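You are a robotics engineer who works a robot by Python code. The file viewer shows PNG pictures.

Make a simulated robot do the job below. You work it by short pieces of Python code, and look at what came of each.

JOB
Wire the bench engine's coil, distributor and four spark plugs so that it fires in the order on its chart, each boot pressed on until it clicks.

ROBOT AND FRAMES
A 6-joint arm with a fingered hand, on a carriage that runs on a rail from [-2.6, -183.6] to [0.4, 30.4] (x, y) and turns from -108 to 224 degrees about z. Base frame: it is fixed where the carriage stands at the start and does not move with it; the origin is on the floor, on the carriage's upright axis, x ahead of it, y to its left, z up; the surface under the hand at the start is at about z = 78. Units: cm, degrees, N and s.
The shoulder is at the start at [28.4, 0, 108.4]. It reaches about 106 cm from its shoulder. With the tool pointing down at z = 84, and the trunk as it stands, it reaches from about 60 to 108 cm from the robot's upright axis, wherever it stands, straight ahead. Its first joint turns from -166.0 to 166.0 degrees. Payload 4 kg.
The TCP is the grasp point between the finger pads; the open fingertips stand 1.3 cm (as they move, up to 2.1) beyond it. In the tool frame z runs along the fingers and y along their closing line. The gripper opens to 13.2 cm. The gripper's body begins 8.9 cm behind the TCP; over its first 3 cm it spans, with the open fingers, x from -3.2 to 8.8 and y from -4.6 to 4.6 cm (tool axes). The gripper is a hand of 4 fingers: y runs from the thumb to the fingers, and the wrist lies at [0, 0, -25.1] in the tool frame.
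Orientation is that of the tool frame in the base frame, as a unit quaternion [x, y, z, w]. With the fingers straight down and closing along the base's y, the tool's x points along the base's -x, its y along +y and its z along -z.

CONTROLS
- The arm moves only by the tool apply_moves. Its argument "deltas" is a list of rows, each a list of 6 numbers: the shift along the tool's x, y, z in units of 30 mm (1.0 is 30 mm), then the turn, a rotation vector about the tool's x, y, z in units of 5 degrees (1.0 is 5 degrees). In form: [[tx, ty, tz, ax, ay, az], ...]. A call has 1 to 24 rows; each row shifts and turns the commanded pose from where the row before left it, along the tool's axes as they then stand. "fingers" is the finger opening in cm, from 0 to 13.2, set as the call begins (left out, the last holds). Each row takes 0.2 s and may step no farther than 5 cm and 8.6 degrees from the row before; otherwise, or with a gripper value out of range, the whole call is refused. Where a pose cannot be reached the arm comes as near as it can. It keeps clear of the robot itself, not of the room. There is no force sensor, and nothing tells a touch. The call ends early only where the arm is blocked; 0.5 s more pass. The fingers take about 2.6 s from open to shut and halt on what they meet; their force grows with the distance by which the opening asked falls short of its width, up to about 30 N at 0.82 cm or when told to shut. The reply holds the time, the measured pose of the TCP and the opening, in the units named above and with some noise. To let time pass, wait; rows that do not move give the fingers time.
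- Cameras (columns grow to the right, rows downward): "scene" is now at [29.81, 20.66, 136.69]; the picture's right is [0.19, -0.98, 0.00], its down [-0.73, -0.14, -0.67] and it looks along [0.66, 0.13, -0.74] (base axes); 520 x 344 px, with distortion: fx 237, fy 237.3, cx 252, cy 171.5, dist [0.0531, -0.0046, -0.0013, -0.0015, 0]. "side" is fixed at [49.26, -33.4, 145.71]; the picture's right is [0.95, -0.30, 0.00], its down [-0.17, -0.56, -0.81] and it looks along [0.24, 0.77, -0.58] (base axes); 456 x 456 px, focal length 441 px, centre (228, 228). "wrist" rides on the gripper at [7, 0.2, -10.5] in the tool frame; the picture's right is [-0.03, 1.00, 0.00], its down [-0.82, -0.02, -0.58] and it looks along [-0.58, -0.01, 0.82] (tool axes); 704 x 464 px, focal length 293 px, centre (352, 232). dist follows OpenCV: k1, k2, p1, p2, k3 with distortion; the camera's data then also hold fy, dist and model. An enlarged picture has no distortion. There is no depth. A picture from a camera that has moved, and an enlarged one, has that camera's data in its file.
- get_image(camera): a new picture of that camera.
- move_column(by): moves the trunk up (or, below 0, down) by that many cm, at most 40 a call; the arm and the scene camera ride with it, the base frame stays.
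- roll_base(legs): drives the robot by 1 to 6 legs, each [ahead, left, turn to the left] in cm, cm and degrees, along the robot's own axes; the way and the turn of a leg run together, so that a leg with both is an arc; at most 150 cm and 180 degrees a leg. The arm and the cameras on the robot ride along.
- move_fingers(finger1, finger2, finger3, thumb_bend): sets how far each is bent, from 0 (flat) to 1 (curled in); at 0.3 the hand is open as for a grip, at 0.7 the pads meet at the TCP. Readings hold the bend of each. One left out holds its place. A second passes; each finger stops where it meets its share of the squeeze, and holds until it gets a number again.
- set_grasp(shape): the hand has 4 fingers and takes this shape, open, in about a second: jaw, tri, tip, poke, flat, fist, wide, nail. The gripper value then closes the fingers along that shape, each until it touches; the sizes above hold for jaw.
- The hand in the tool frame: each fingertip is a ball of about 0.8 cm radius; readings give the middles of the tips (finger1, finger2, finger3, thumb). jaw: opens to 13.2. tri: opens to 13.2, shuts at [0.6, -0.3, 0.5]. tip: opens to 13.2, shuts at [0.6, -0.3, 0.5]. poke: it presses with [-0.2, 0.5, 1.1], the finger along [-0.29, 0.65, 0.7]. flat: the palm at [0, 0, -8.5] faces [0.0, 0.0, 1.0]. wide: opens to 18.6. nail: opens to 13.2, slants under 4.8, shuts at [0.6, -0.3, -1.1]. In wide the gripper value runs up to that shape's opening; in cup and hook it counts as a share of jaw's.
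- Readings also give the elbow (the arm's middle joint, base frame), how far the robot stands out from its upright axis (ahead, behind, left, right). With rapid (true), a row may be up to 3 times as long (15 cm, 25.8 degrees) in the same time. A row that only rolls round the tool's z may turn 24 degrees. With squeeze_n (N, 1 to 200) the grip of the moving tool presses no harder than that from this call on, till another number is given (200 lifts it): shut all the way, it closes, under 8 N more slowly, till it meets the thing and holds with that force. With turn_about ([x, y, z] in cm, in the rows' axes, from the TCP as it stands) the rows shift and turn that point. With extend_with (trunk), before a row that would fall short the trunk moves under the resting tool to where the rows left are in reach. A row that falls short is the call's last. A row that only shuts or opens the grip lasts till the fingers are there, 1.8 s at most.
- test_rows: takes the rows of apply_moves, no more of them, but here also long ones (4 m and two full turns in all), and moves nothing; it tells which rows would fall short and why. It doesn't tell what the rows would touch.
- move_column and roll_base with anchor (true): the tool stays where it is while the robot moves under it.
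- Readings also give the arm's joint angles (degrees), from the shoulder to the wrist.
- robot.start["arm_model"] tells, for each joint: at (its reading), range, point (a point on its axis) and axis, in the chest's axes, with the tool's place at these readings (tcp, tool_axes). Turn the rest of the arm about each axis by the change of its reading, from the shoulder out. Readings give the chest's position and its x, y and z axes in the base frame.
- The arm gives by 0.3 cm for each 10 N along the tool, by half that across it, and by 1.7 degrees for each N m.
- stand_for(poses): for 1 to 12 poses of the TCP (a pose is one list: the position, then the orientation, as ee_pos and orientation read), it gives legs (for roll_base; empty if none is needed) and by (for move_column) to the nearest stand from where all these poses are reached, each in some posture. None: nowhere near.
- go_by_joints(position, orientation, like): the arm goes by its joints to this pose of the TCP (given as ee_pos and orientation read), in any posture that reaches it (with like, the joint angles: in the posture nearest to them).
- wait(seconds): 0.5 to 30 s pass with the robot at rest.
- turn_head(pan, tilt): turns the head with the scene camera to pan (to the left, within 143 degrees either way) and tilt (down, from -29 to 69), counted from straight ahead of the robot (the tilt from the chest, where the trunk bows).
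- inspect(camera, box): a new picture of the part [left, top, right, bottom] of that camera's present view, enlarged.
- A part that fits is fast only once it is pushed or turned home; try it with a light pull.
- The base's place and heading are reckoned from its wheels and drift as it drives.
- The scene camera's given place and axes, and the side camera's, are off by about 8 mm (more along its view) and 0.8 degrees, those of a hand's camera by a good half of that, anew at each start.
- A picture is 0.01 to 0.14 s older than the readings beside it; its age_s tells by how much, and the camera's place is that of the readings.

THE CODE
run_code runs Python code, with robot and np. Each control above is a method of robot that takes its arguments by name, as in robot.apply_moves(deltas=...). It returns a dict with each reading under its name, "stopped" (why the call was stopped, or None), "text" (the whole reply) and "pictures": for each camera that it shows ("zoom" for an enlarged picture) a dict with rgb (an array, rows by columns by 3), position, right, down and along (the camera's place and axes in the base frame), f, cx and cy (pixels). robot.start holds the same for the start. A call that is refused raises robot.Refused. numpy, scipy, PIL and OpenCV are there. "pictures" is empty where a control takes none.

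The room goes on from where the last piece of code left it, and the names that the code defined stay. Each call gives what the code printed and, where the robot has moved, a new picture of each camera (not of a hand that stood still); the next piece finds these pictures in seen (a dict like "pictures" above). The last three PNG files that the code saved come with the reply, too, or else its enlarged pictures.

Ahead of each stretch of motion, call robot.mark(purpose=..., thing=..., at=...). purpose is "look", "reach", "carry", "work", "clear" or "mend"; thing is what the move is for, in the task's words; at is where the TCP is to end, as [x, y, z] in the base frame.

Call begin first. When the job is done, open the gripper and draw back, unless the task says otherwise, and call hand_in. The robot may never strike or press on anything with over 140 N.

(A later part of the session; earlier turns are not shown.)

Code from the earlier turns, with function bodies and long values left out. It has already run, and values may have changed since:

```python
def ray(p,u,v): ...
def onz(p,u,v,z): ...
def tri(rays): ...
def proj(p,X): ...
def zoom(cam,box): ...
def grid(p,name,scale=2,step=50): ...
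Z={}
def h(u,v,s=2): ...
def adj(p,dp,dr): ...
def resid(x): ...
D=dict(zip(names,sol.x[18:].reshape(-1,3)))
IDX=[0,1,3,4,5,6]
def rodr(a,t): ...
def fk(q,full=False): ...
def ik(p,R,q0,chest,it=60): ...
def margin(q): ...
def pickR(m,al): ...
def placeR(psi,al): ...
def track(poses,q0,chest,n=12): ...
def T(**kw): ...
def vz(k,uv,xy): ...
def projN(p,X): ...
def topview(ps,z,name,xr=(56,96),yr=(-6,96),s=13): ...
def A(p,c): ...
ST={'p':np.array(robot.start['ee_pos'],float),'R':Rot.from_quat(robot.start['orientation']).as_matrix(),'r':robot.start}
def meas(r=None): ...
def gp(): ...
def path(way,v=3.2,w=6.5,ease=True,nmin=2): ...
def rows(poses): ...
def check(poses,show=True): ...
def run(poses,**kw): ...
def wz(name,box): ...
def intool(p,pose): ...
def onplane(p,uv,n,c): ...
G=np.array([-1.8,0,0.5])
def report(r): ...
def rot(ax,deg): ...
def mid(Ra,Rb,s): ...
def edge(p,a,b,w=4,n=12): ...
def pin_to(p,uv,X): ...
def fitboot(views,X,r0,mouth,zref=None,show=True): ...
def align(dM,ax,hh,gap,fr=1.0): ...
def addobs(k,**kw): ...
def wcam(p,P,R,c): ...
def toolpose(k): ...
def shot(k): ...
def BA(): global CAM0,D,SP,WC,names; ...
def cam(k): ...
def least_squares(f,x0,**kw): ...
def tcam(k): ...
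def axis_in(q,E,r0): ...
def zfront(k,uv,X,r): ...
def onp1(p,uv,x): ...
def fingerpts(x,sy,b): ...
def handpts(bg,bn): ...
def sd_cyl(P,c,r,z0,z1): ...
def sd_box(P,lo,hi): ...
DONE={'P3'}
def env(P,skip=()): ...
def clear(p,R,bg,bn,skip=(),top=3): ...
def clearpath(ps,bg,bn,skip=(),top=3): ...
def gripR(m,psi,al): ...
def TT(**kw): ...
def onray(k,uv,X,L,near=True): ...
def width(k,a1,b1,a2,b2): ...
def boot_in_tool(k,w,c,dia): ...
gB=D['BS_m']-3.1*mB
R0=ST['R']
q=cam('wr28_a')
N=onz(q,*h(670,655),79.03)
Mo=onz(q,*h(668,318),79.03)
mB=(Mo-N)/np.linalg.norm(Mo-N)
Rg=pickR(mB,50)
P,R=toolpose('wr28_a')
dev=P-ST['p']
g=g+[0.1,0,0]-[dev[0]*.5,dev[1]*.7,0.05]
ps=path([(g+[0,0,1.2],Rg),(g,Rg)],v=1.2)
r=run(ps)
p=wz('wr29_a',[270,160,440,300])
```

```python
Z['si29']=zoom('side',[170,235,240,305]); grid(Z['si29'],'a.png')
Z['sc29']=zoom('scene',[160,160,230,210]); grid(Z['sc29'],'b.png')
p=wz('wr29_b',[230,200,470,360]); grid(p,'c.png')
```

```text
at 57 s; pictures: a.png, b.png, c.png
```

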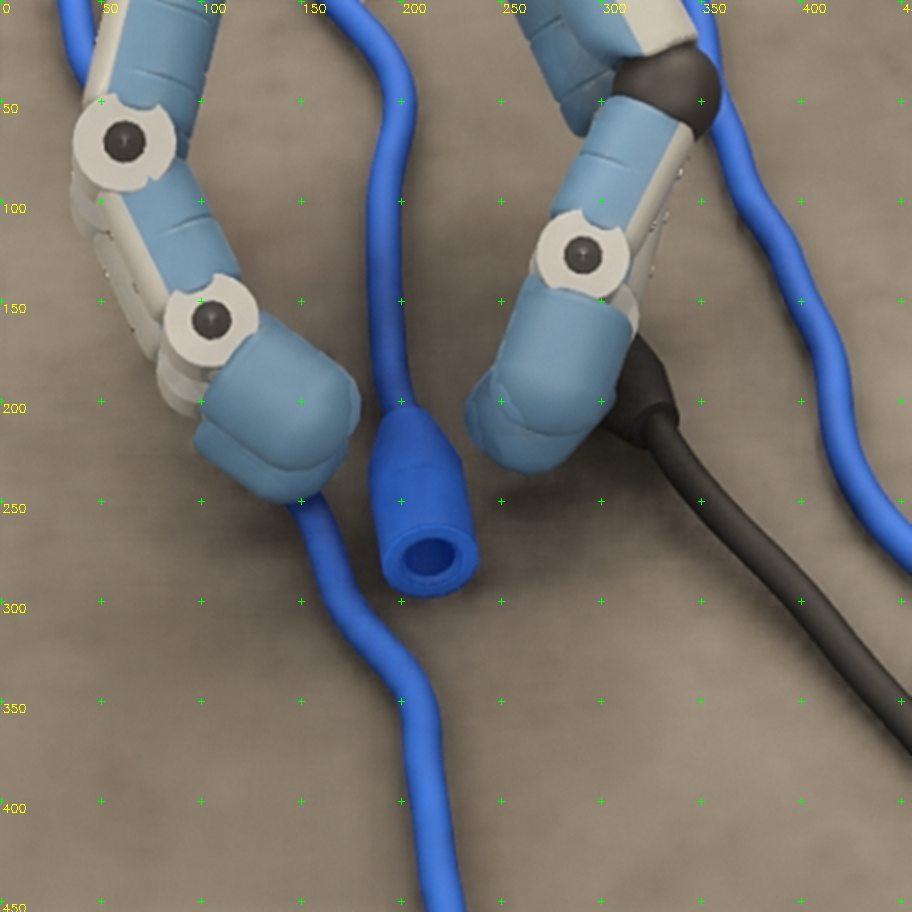

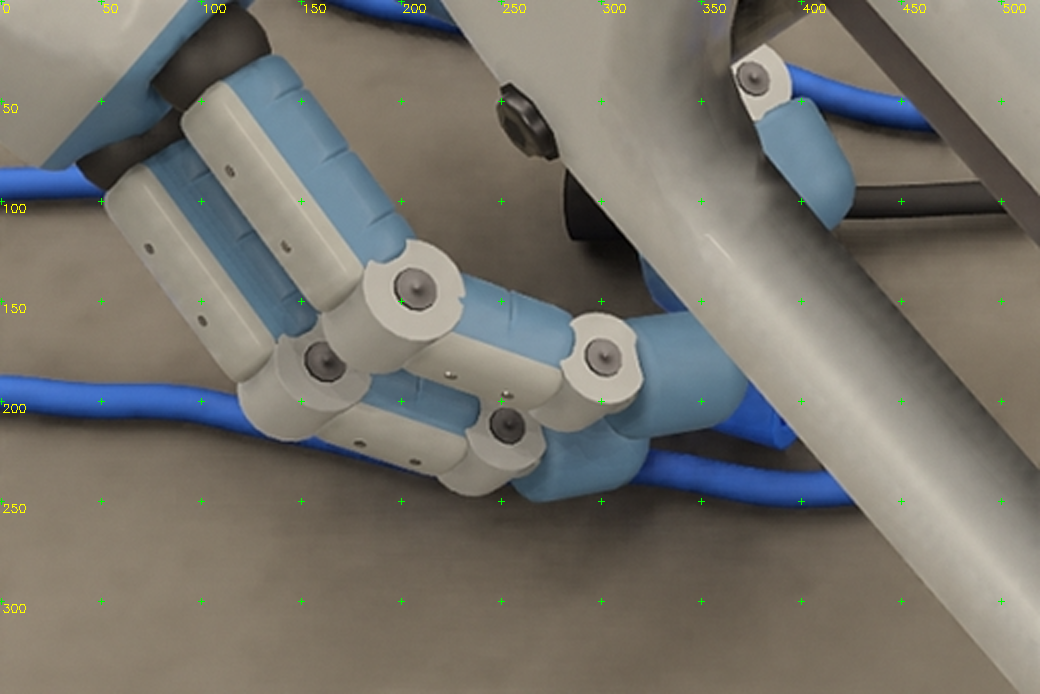

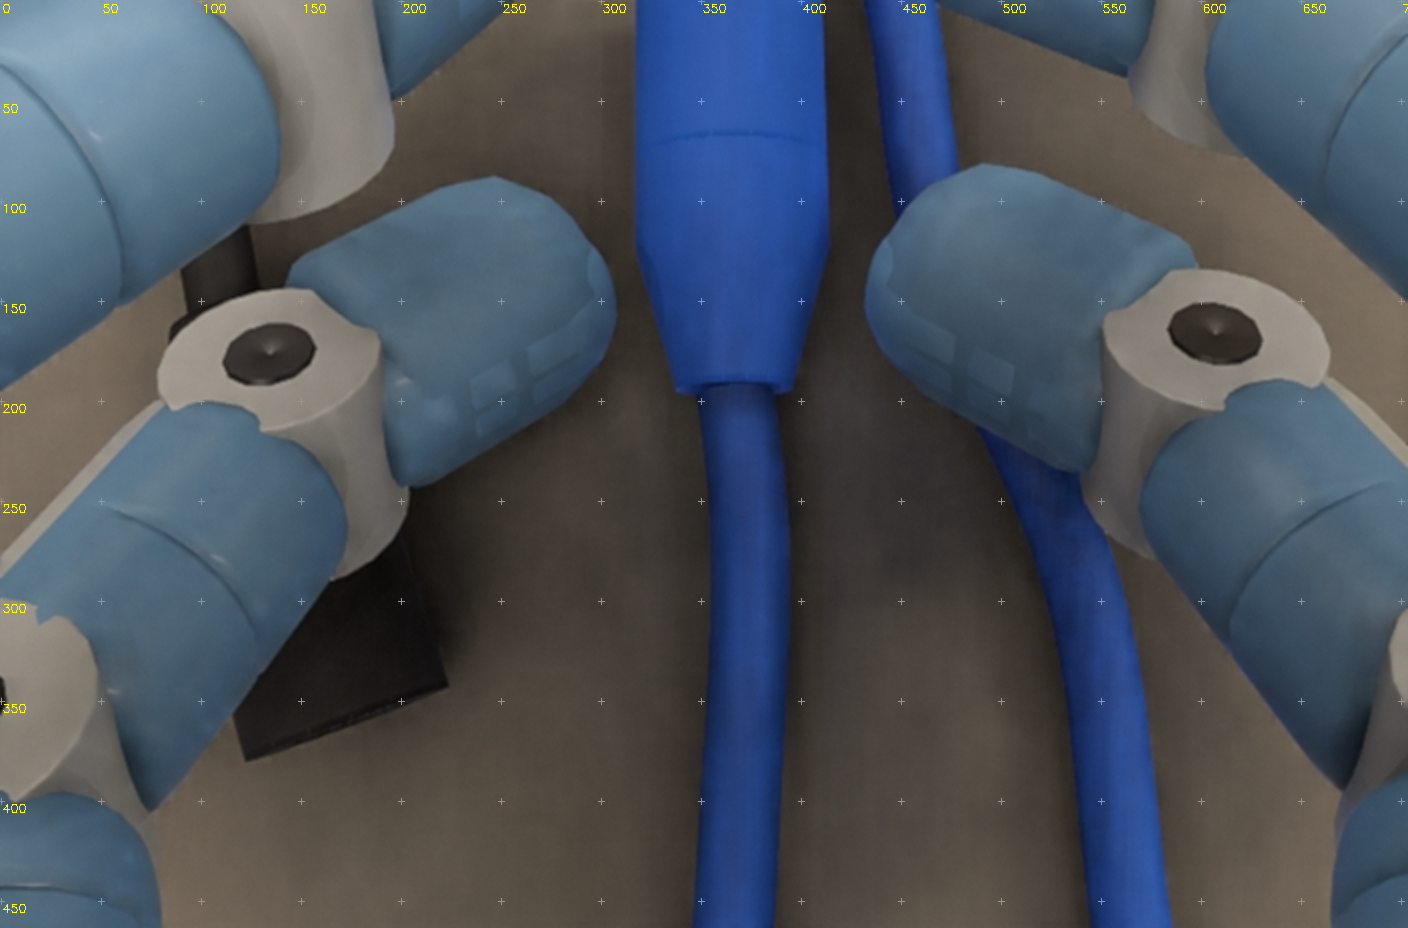

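```python
r=robot.move_fingers(finger2=0.85,finger3=0.85); report(r); print(r['fingertips'])
p=wz('wr30_a',[270,160,440,300]); grid(p,'a.png')
Z['si30']=zoom('side',[170,235,240,305]); grid(Z['si30'],'b.png')
```

```text
t 57.8 stopped None grip pt [66.97 41.56 79.26] dev [0.01 0.17 0.37] rot dev [ 0.25 -1.    0.02] w 2.31 bend [0.63, 0.71, 0.68, 0.64] q [-57.5, 59.3, 0.0, 67.9, -19.0, 99.1, -108.8] chest [31.16, 0.01, 98.57]
[[1.77, 1.91, 0.57], [-1.73, 0.81, 0.03], [-1.94, -1.25, 0.29], [1.85, -1.84, 0.54]]
at 58 s; pictures: scene, wrist, side, a.png, b.png
```

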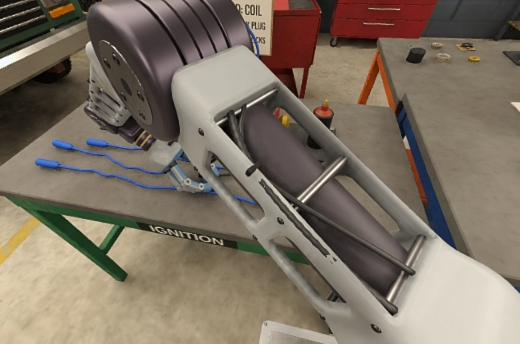

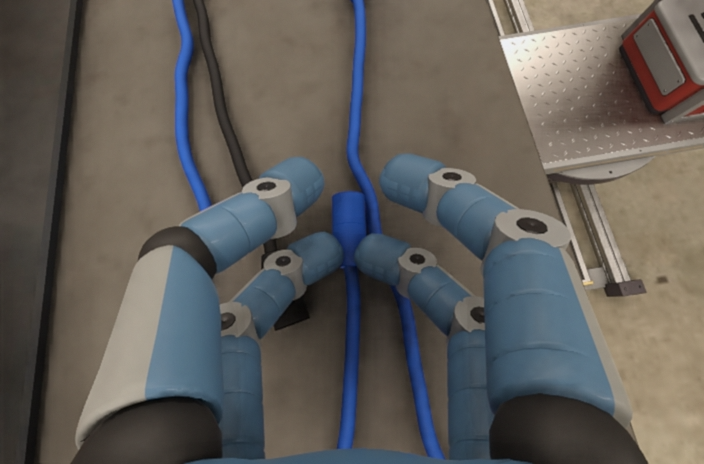

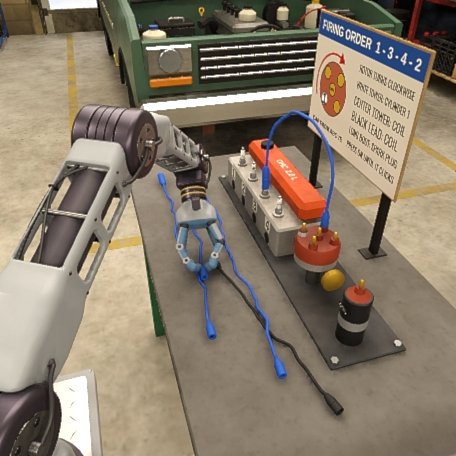

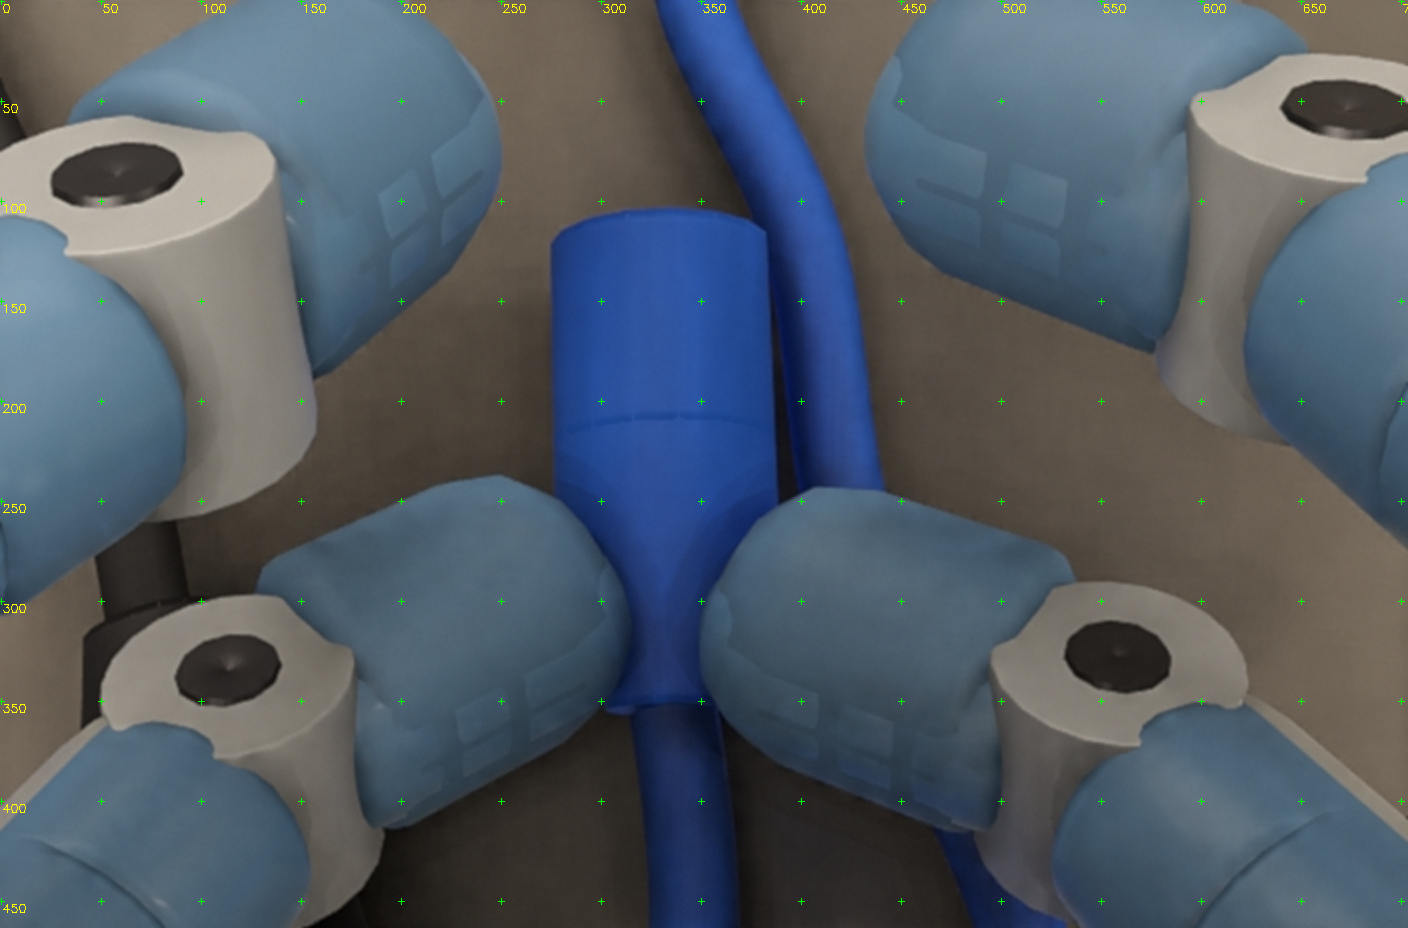

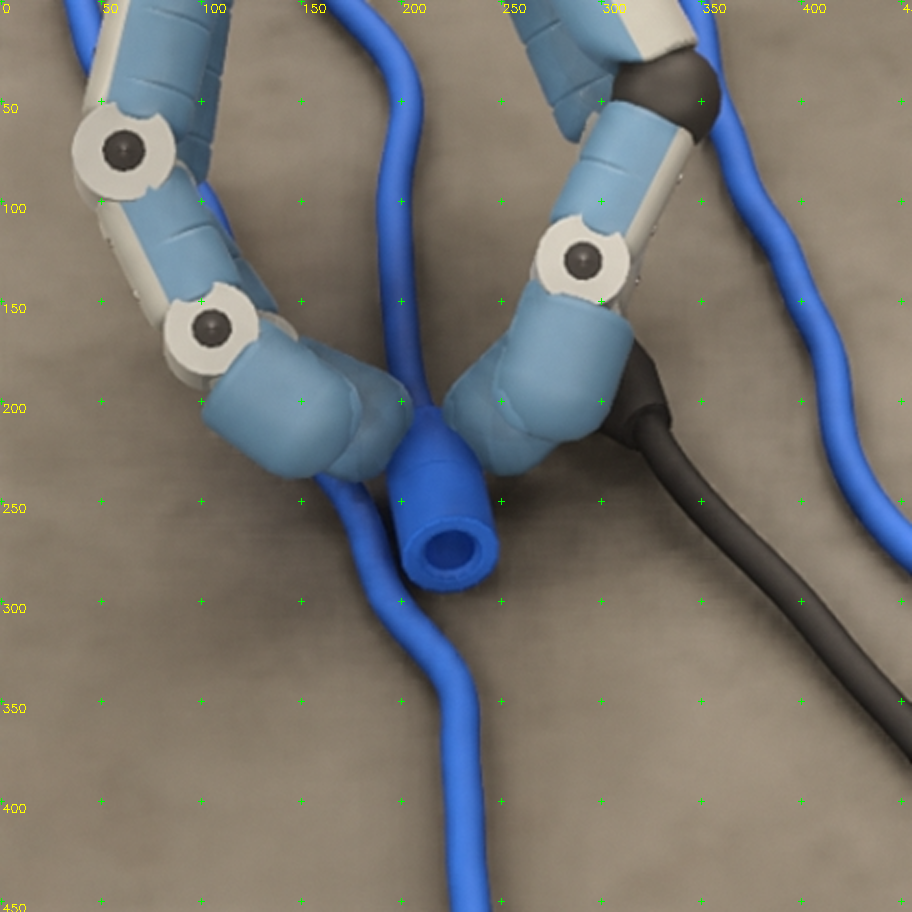

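```python
ps=path([(gp()+[0.1,0,1.5],ST['R']),(gp()+[0.8,-0.5,6],ST['R'])],v=1.6)
robot.mark(purpose='carry',thing='short boot of lead 4 to its distributor tower',at=[float(x) for x in ps[-1][0]])
r=run(ps); print(r['fingertips'])
p=wz('wr31_a',[270,160,440,300]); grid(p,'a.png')
```

```text
t 59.3 stopped None grip pt [67.59 41.04 84.71] dev [-0.14  0.15 -0.17] rot dev [ 0.19 -0.24  0.29] w 2.31 bend [0.63, 0.72, 0.67, 0.64] q [-56.7, 55.2, 0.0, 67.4, -19.8, 103.5, -111.8] chest [31.2, 0.03, 98.55]
[[1.77, 1.91, 0.57], [-1.76, 0.62, -0.07], [-1.84, -1.37, 0.27], [1.85, -1.84, 0.54]]
at 59 s; pictures: scene, wrist, side, a.png
```

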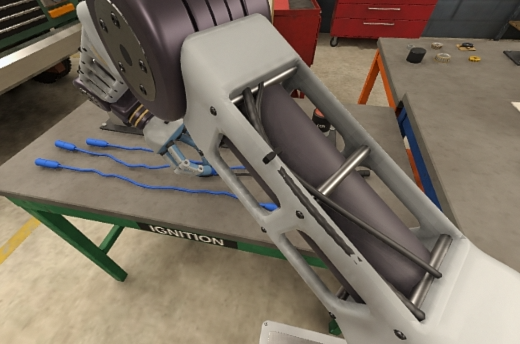

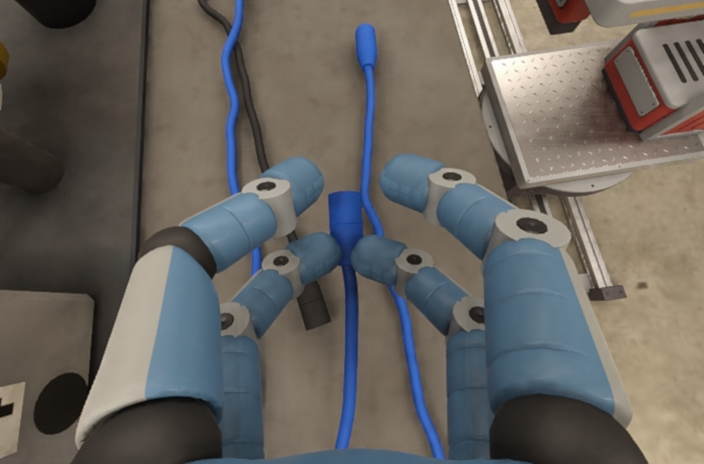

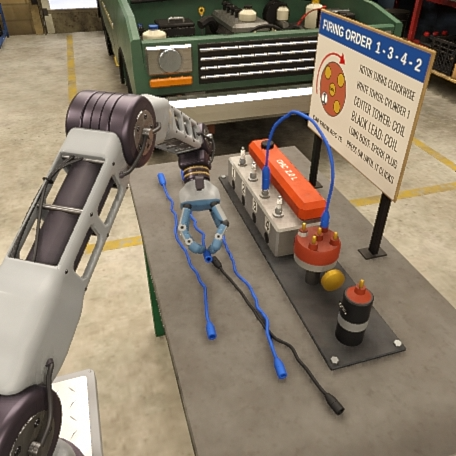

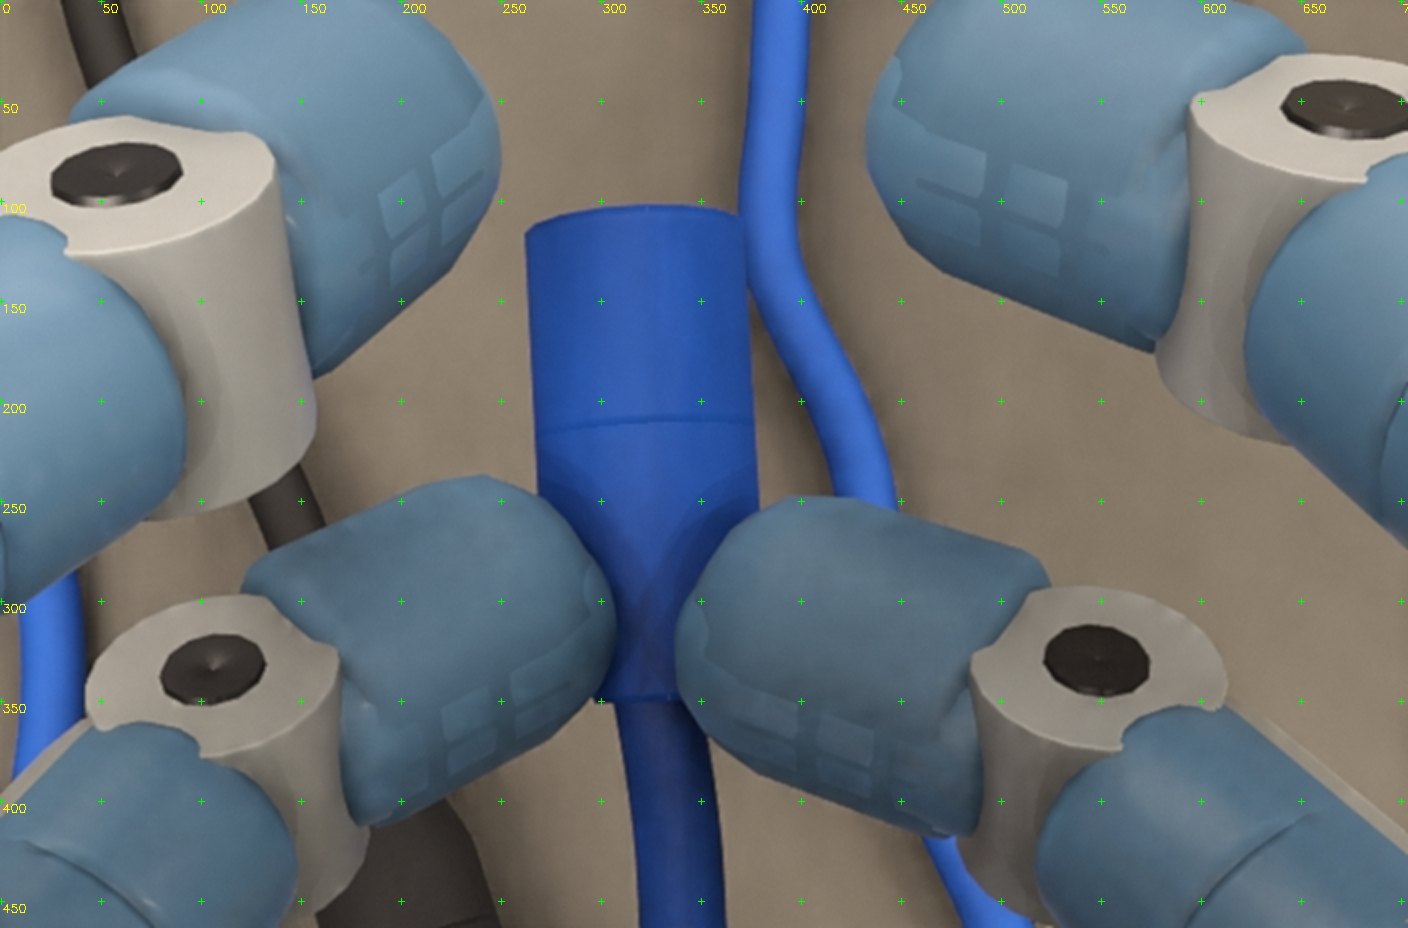

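```python
Rg=pickR([-0.05,-1,0],50)
ps=path([([68.6,35,82.5],mid(ST['R'],Rg,.7)),([69.1,31.0,80.4],Rg),([69.1,30.8,79.55],Rg)],v=1.6)
check(ps)
robot.mark(purpose='mend',thing='short boot of lead 4, gripped too high',at=[float(x) for x in ps[-1][0]])
r=run(ps); print(r['fingertips'])
p=wz('wr32_a',[270,160,440,300]); grid(p,'a.png')
r=robot.move_fingers(finger2=0.63,finger3=0.63); report(r); print(r['fingertips'])
p=wz('wr33_a',[270,160,440,300]); grid(p,'b.png')
```

```text
n 10 end q [ -52.   50.   89.  -26.   86. -113.] err 0.0 max dq 3.2 margin 12.0 min|J5| 86.0
t 61.6 stopped None grip pt [68.99 30.88 79.45] dev [-0.11  0.08 -0.1 ] rot dev [-0.05  0.05 -0.11] w 2.31 bend [0.63, 0.72, 0.67, 0.64] q [-51.8, 49.9, 0.0, 88.8, -26.3, 86.0, -112.5] chest [31.2, 0.04, 98.55]
[[1.77, 1.91, 0.57], [-1.76, 0.62, -0.07], [-1.84, -1.37, 0.27], [1.85, -1.84, 0.54]]
t 62.6 stopped None grip pt [68.98 30.89 79.42] dev [-0.12  0.09 -0.13] rot dev [-0.05 -0.02 -0.26] w 2.33 bend [0.63, 0.63, 0.63, 0.64] q [-51.8, 49.9, 0.0, 88.8, -26.3, 85.9, -112.4] chest [31.2, 0.04, 98.55]
[[1.77, 1.91, 0.57], [-1.85, 1.97, 0.52], [-1.82, -2.04, 0.51], [1.85, -1.84, 0.54]]
at 63 s; pictures: scene, wrist, side, a.png, b.png
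```

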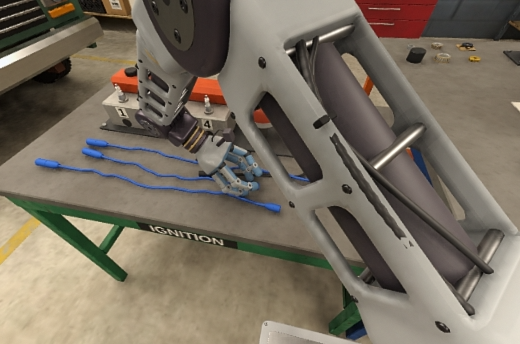

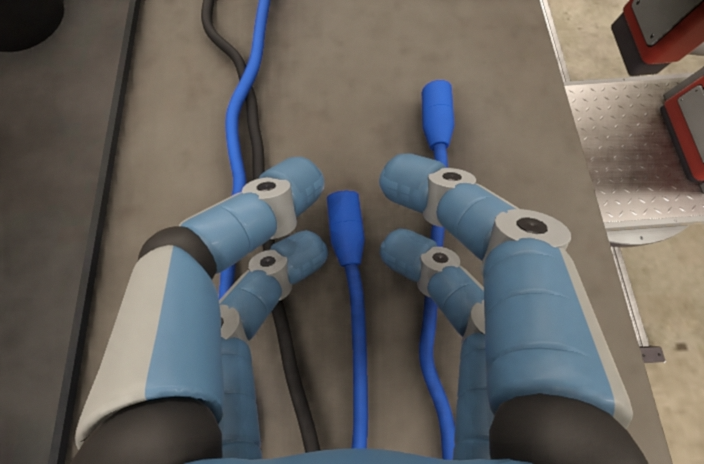

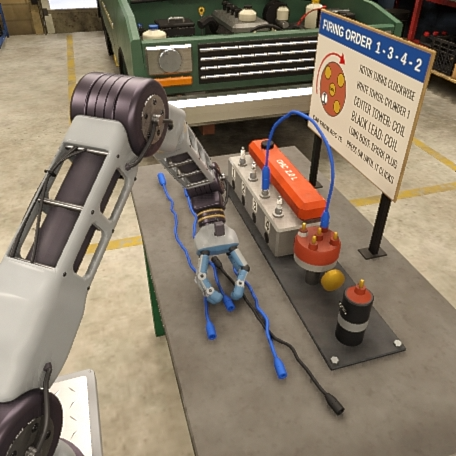

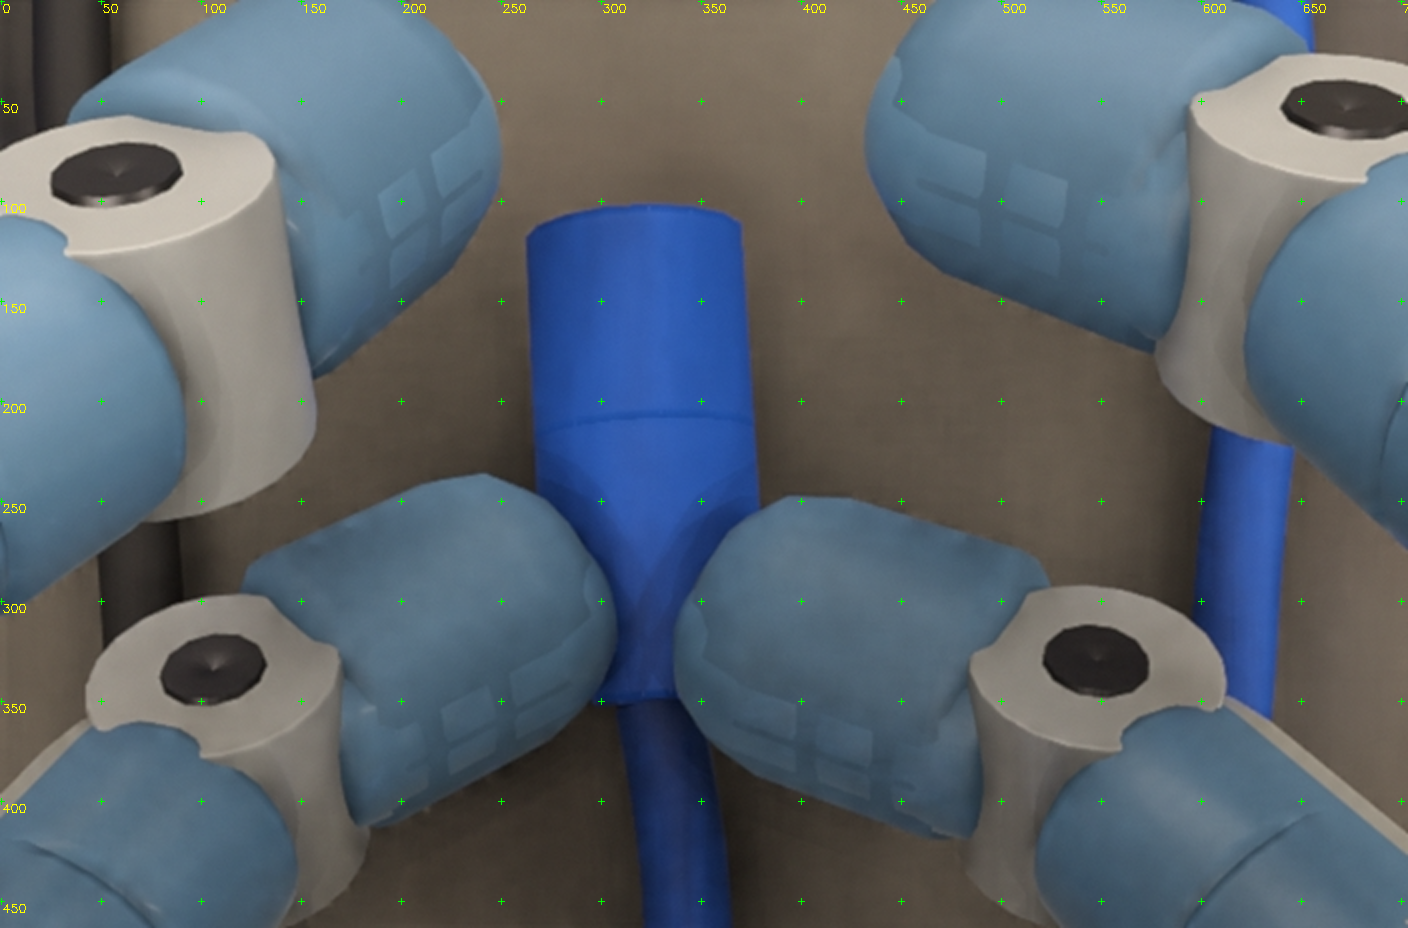

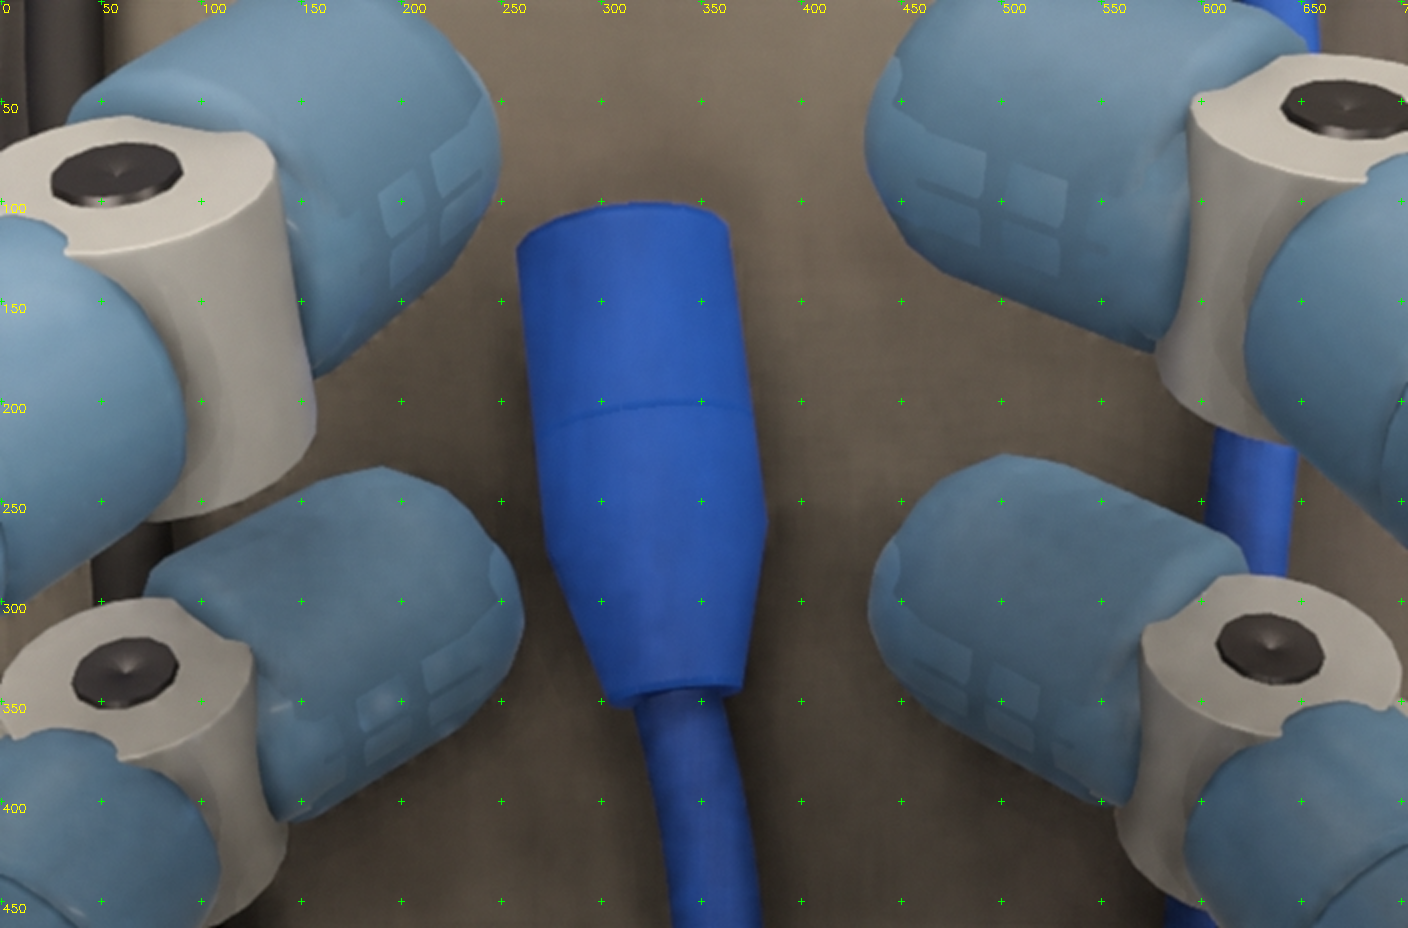

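```python
q=cam('wr33_a'); N=onz(q,*h(676,698),79.03); Mo=onz(q,*h(623,240),79.03); mB=(Mo-N)/np.linalg.norm(Mo-N); print(N,Mo,mB)
Rg=pickR(mB,50); P,R=toolpose('wr33_a'); dev=P-ST['p']; print('dev',dev)
g=Mo-2.9*mB; g[2]=78.88; g=g-dev*[1,1,0.5]
ps=path([(g,Rg)],v=0.4,w=3,ease=False)
r=run(ps); print(r['fingertips'])
p=wz('wr34_a',[270,160,440,300]); grid(p,'a.png')
r=robot.move_fingers(finger2=0.85,finger3=0.85); report(r); print(r['fingertips'])
p=wz('wr35_a',[270,160,440,300]); grid(p,'b.png')
```

```text
[69.28 31.47 79.03] [69.44 27.87 79.03] [ 0.04 -1.    0.  ]
dev [-0.01  0.1  -0.19]
t 63.4 stopped None grip pt [69.17 30.77 78.84] dev [-0.16  0.09 -0.13] rot dev [ 0.06  0.16 -0.38] w 2.33 bend [0.63, 0.63, 0.63, 0.64] q [-52.8, 49.2, 0.0, 91.2, -29.3, 83.3, -114.2] chest [31.19, 0.04, 98.56]
[[1.77, 1.91, 0.57], [-1.85, 1.97, 0.52], [-1.78, -1.93, 0.51], [1.85, -1.84, 0.54]]
t 64.5 stopped None grip pt [69.21 30.76 78.85] dev [-0.12  0.08 -0.12] rot dev [ 0.06  0.08 -0.17] w 2.33 bend [0.63, 0.68, 0.68, 0.64] q [-52.8, 49.3, 0.0, 91.2, -29.3, 83.2, -114.1] chest [31.2, 0.04, 98.55]
[[1.77, 1.91, 0.57], [-1.79, 1.35, 0.49], [-1.82, -1.14, 0.33], [1.85, -1.84, 0.54]]
at 65 s; pictures: scene, wrist, side, a.png, b.png
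```

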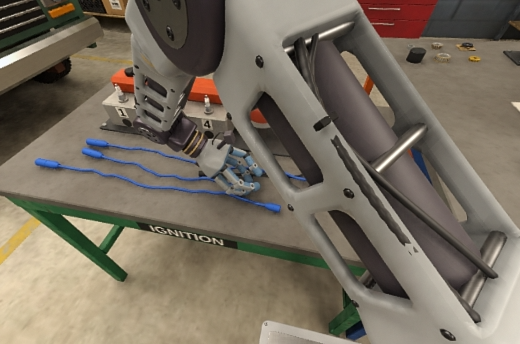

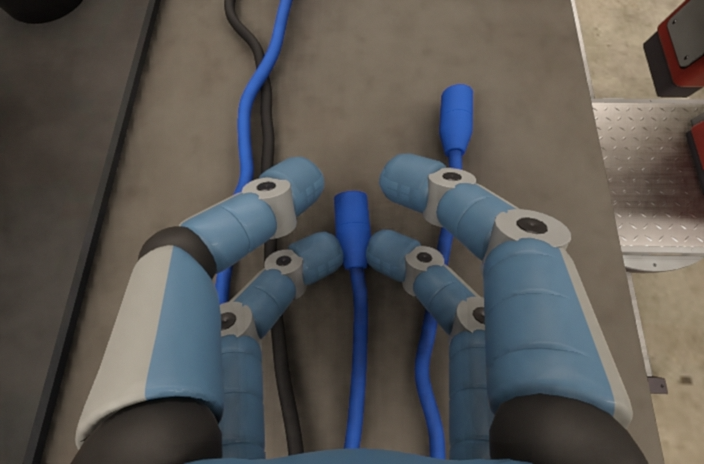

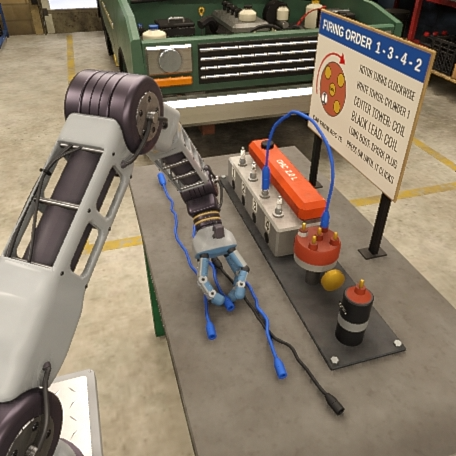

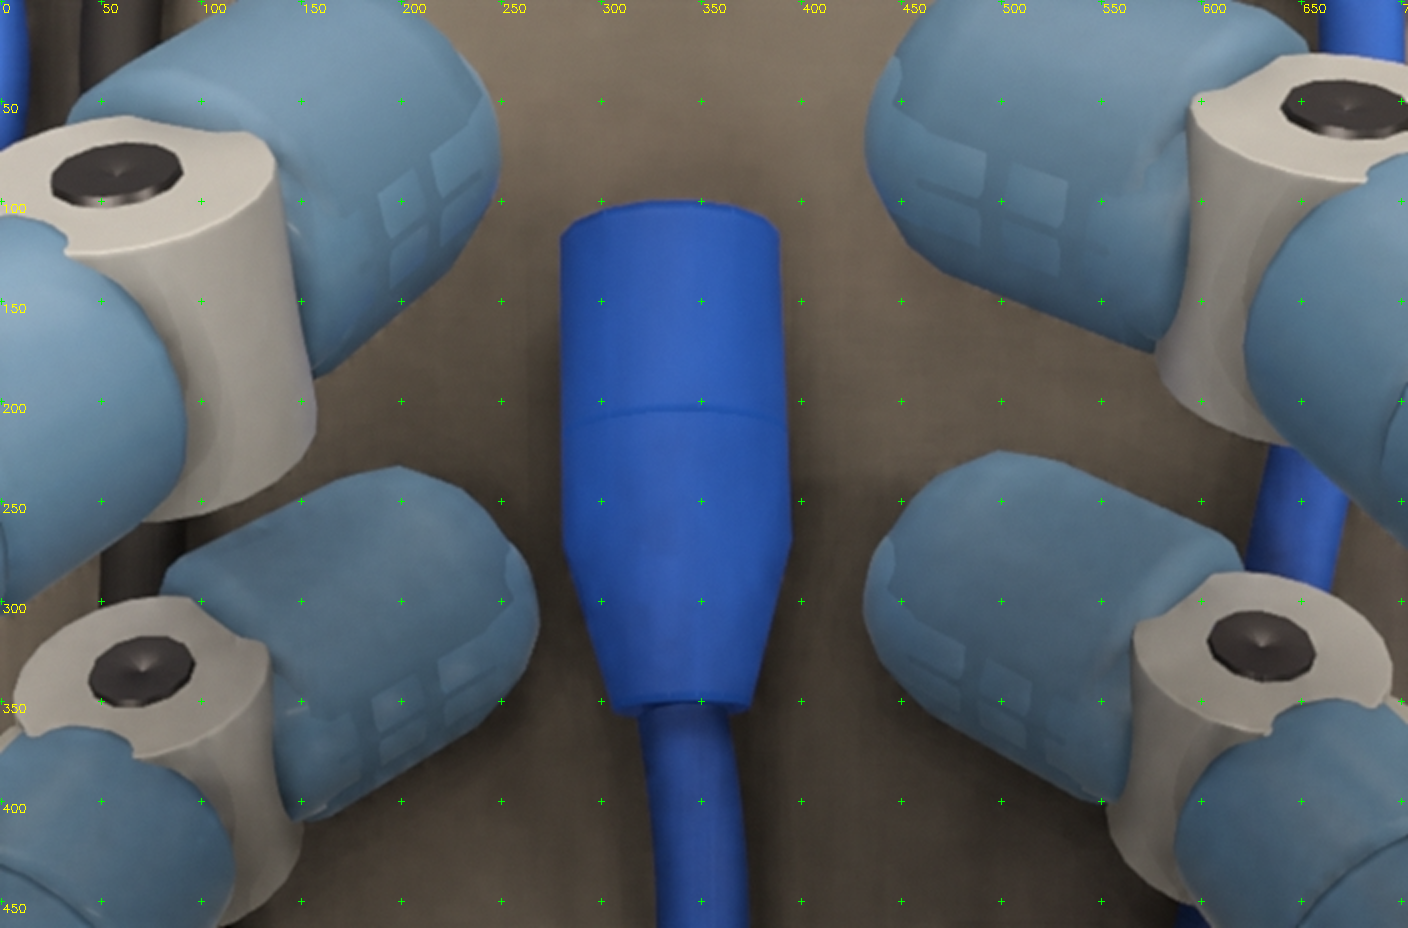

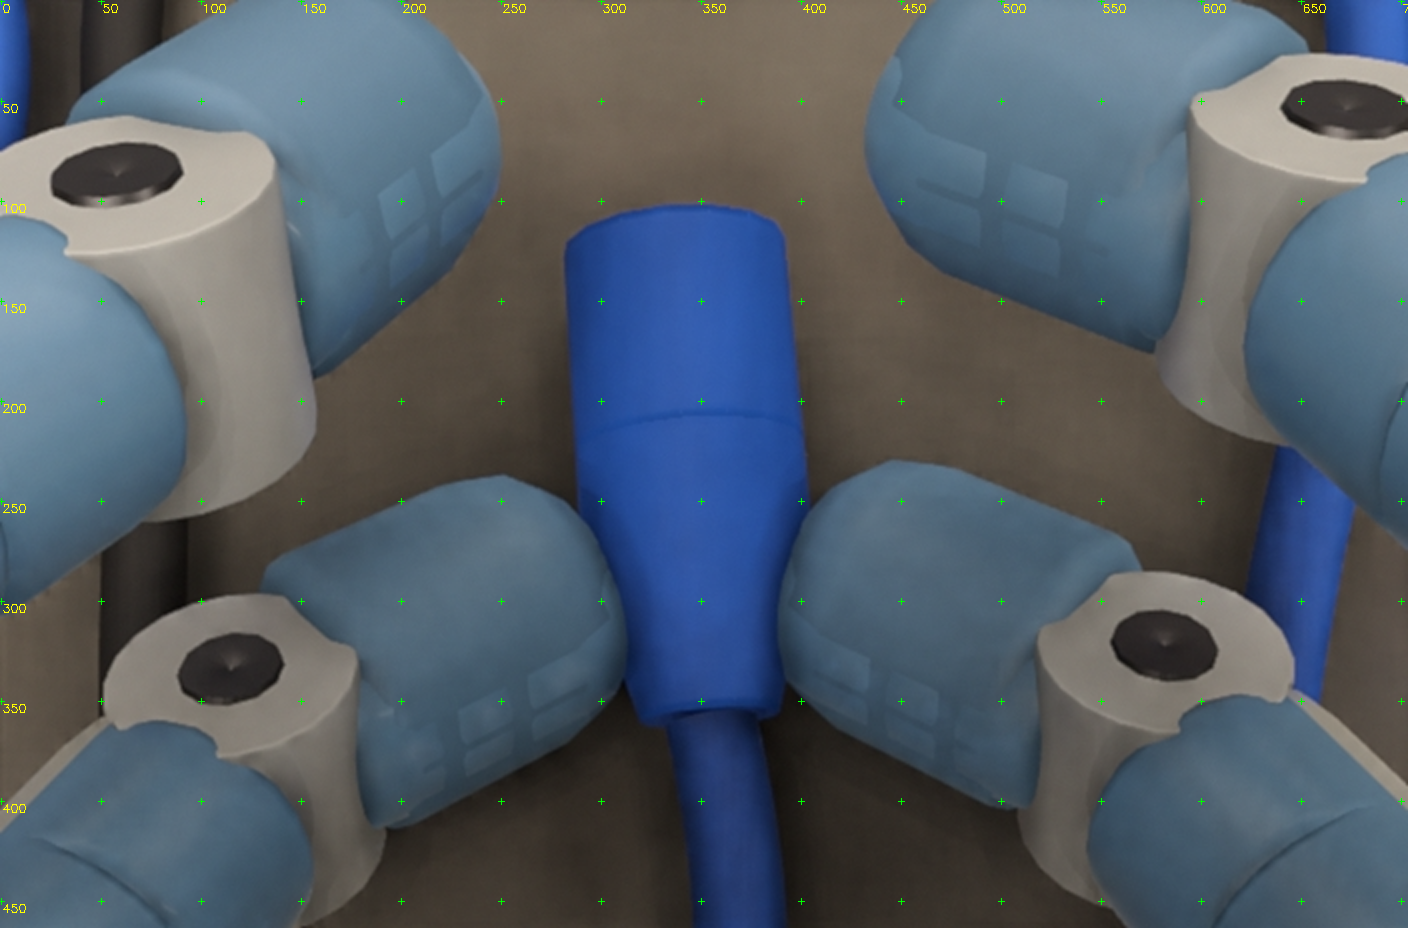

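```python
def placeM(psi,mt):
    mt=np.array(mt,float)/np.linalg.norm(mt); al=np.degrees(np.arctan2(mt[2],mt[0])); mn=np.array([np.cos(np.radians(al)),0,np.sin(np.radians(al))])
    c=np.cross(mt,mn); return placeR(psi,al)@(rot(c,np.degrees(np.arcsin(np.linalg.norm(c)))) if np.linalg.norm(c)>1e-6 else np.eye(3))
def mtool(al,yaw): return np.array([np.cos(np.radians(al)),np.sin(np.radians(yaw)),np.sin(np.radians(al))])
chest=np.array(ST['r']['chest position']); qn=np.array(ST['r']['joint angles'])[IDX]
for psi in (0,15,30,45,55):
    R=placeM(psi,mtool(49,-3.3)); p=D['T4']+[0,0,1.4]-R@G
    tr=track([(ST['p'],ST['R']),(p+[0,0,4],R),(p,R)],qn,chest)
    print(psi,clear(p,R,.69,.3,['T4']),clear(p,R,.69,.39,['T4'],1),tr[-1].round(0),np.abs(tr[:,4]).min().round(0))
```

```text
0 [(0.73, 'grip', 'T3'), (0.92, 'grip', 'T3c'), (0.96, 'free', 'T1')] [(0.19, 'free', 'T1')] [-33.  23. 110. -65.  20.   1.   0.] 20.0
15 [(0.03, 'free', 'T1'), (1.17, 'free', 'cap'), (1.43, 'grip', 'T3')] [(-1.14, 'free', 'T1')] [-27.  22. 113. -53.   7. -26.   0.] 7.0
30 [(0.14, 'free', 'T1'), (1.17, 'free', 'cap'), (1.4, 'grip', 'TC')] [(-0.21, 'free', 'T1')] [ -22.   22.  113.   59.    9. -153.    0.] 9.0
45 [(1.17, 'free', 'cap'), (1.25, 'free', 'T1'), (1.47, 'grip', 'TC')] [(0.99, 'free', 'cap')] [ -17.   24.  110.   65.   23. -173.    0.] 23.0
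55 [(1.22, 'free', 'cap'), (1.59, 'grip', 'TC'), (1.87, 'free', 'T2')] [(0.48, 'free', 'T2')] [ -14.   26.  106.   62.   32. -180.    0.] 32.0
at 65 s; pictures: none, as the robot has not moved
```

```python
robot.mark(purpose='carry',thing='short boot of lead 4 to its distributor tower',at=[91.,28.,98.])
r=robot.move_fingers(finger1=0.3,thumb_bend=0.3); report(r)
R0=ST['R']; R3=placeM(0,mtool(49,-3.3)); gT=D['T4']+[0,0,1.5+3.0]-[0,0.1,0]
ps=path([(gp()+[0.3,-0.5,3.5],R0),([73,27,92],mid(R0,R3,.4)),([82,26.5,98.8],mid(R0,R3,.88)),([88,27.8,98.8],R3),(gT,R3)],v=2.6)
check(ps); print(clearpath(ps,.69,.3,['T4']))
r=run(ps); print(r['fingertips'])
p=wz('wr36_a',[250,100,460,290]); grid(p,'a.png')
Z['si36']=zoom('side',[295,190,365,260]); grid(Z['si36'],'b.png')
Z['sc36']=zoom('scene',[235,70,305,120]); grid(Z['sc36'],'c.png')
```

```text
t 65.7 stopped None grip pt [69.22 30.77 78.86] dev [-0.11  0.09 -0.11] rot dev [ 0.06  0.08 -0.17] w 11.34 bend [0.37, 0.67, 0.68, 0.35] q [-52.8, 49.3, 0.0, 91.2, -29.3, 83.2, -114.1] chest [31.2, 0.04, 98.55]
n 25 end q [-33.  21. 109. -56.  22.  -9.] err 0.0 max dq 12.1 margin 30.0 min|J5| 22.0
[((1.02, 24), ('grip', 'T3c')), ((1.15, 0), ('grip', 'table')), ((2.33, 24), ('free', 'T3'))]
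t 71.6 stopped None grip pt [91.91 28.08 97.82] dev [ 0.1  -0.1   0.04] rot dev [ 0.01 -0.01  0.01] w 13.67 bend [0.29, 0.71, 0.72, 0.31] q [-32.5, 20.8, 0.0, 108.7, -55.7, 22.4, -8.9] chest [31.29, 0.09, 98.71]
[[1.81, 7.35, 0.51], [-1.83, 0.88, 0.32], [-1.86, -0.58, 0.05], [1.86, -7.73, 0.55]]
at 72 s; pictures: scene, wrist, side, a.png, b.png, c.png
```

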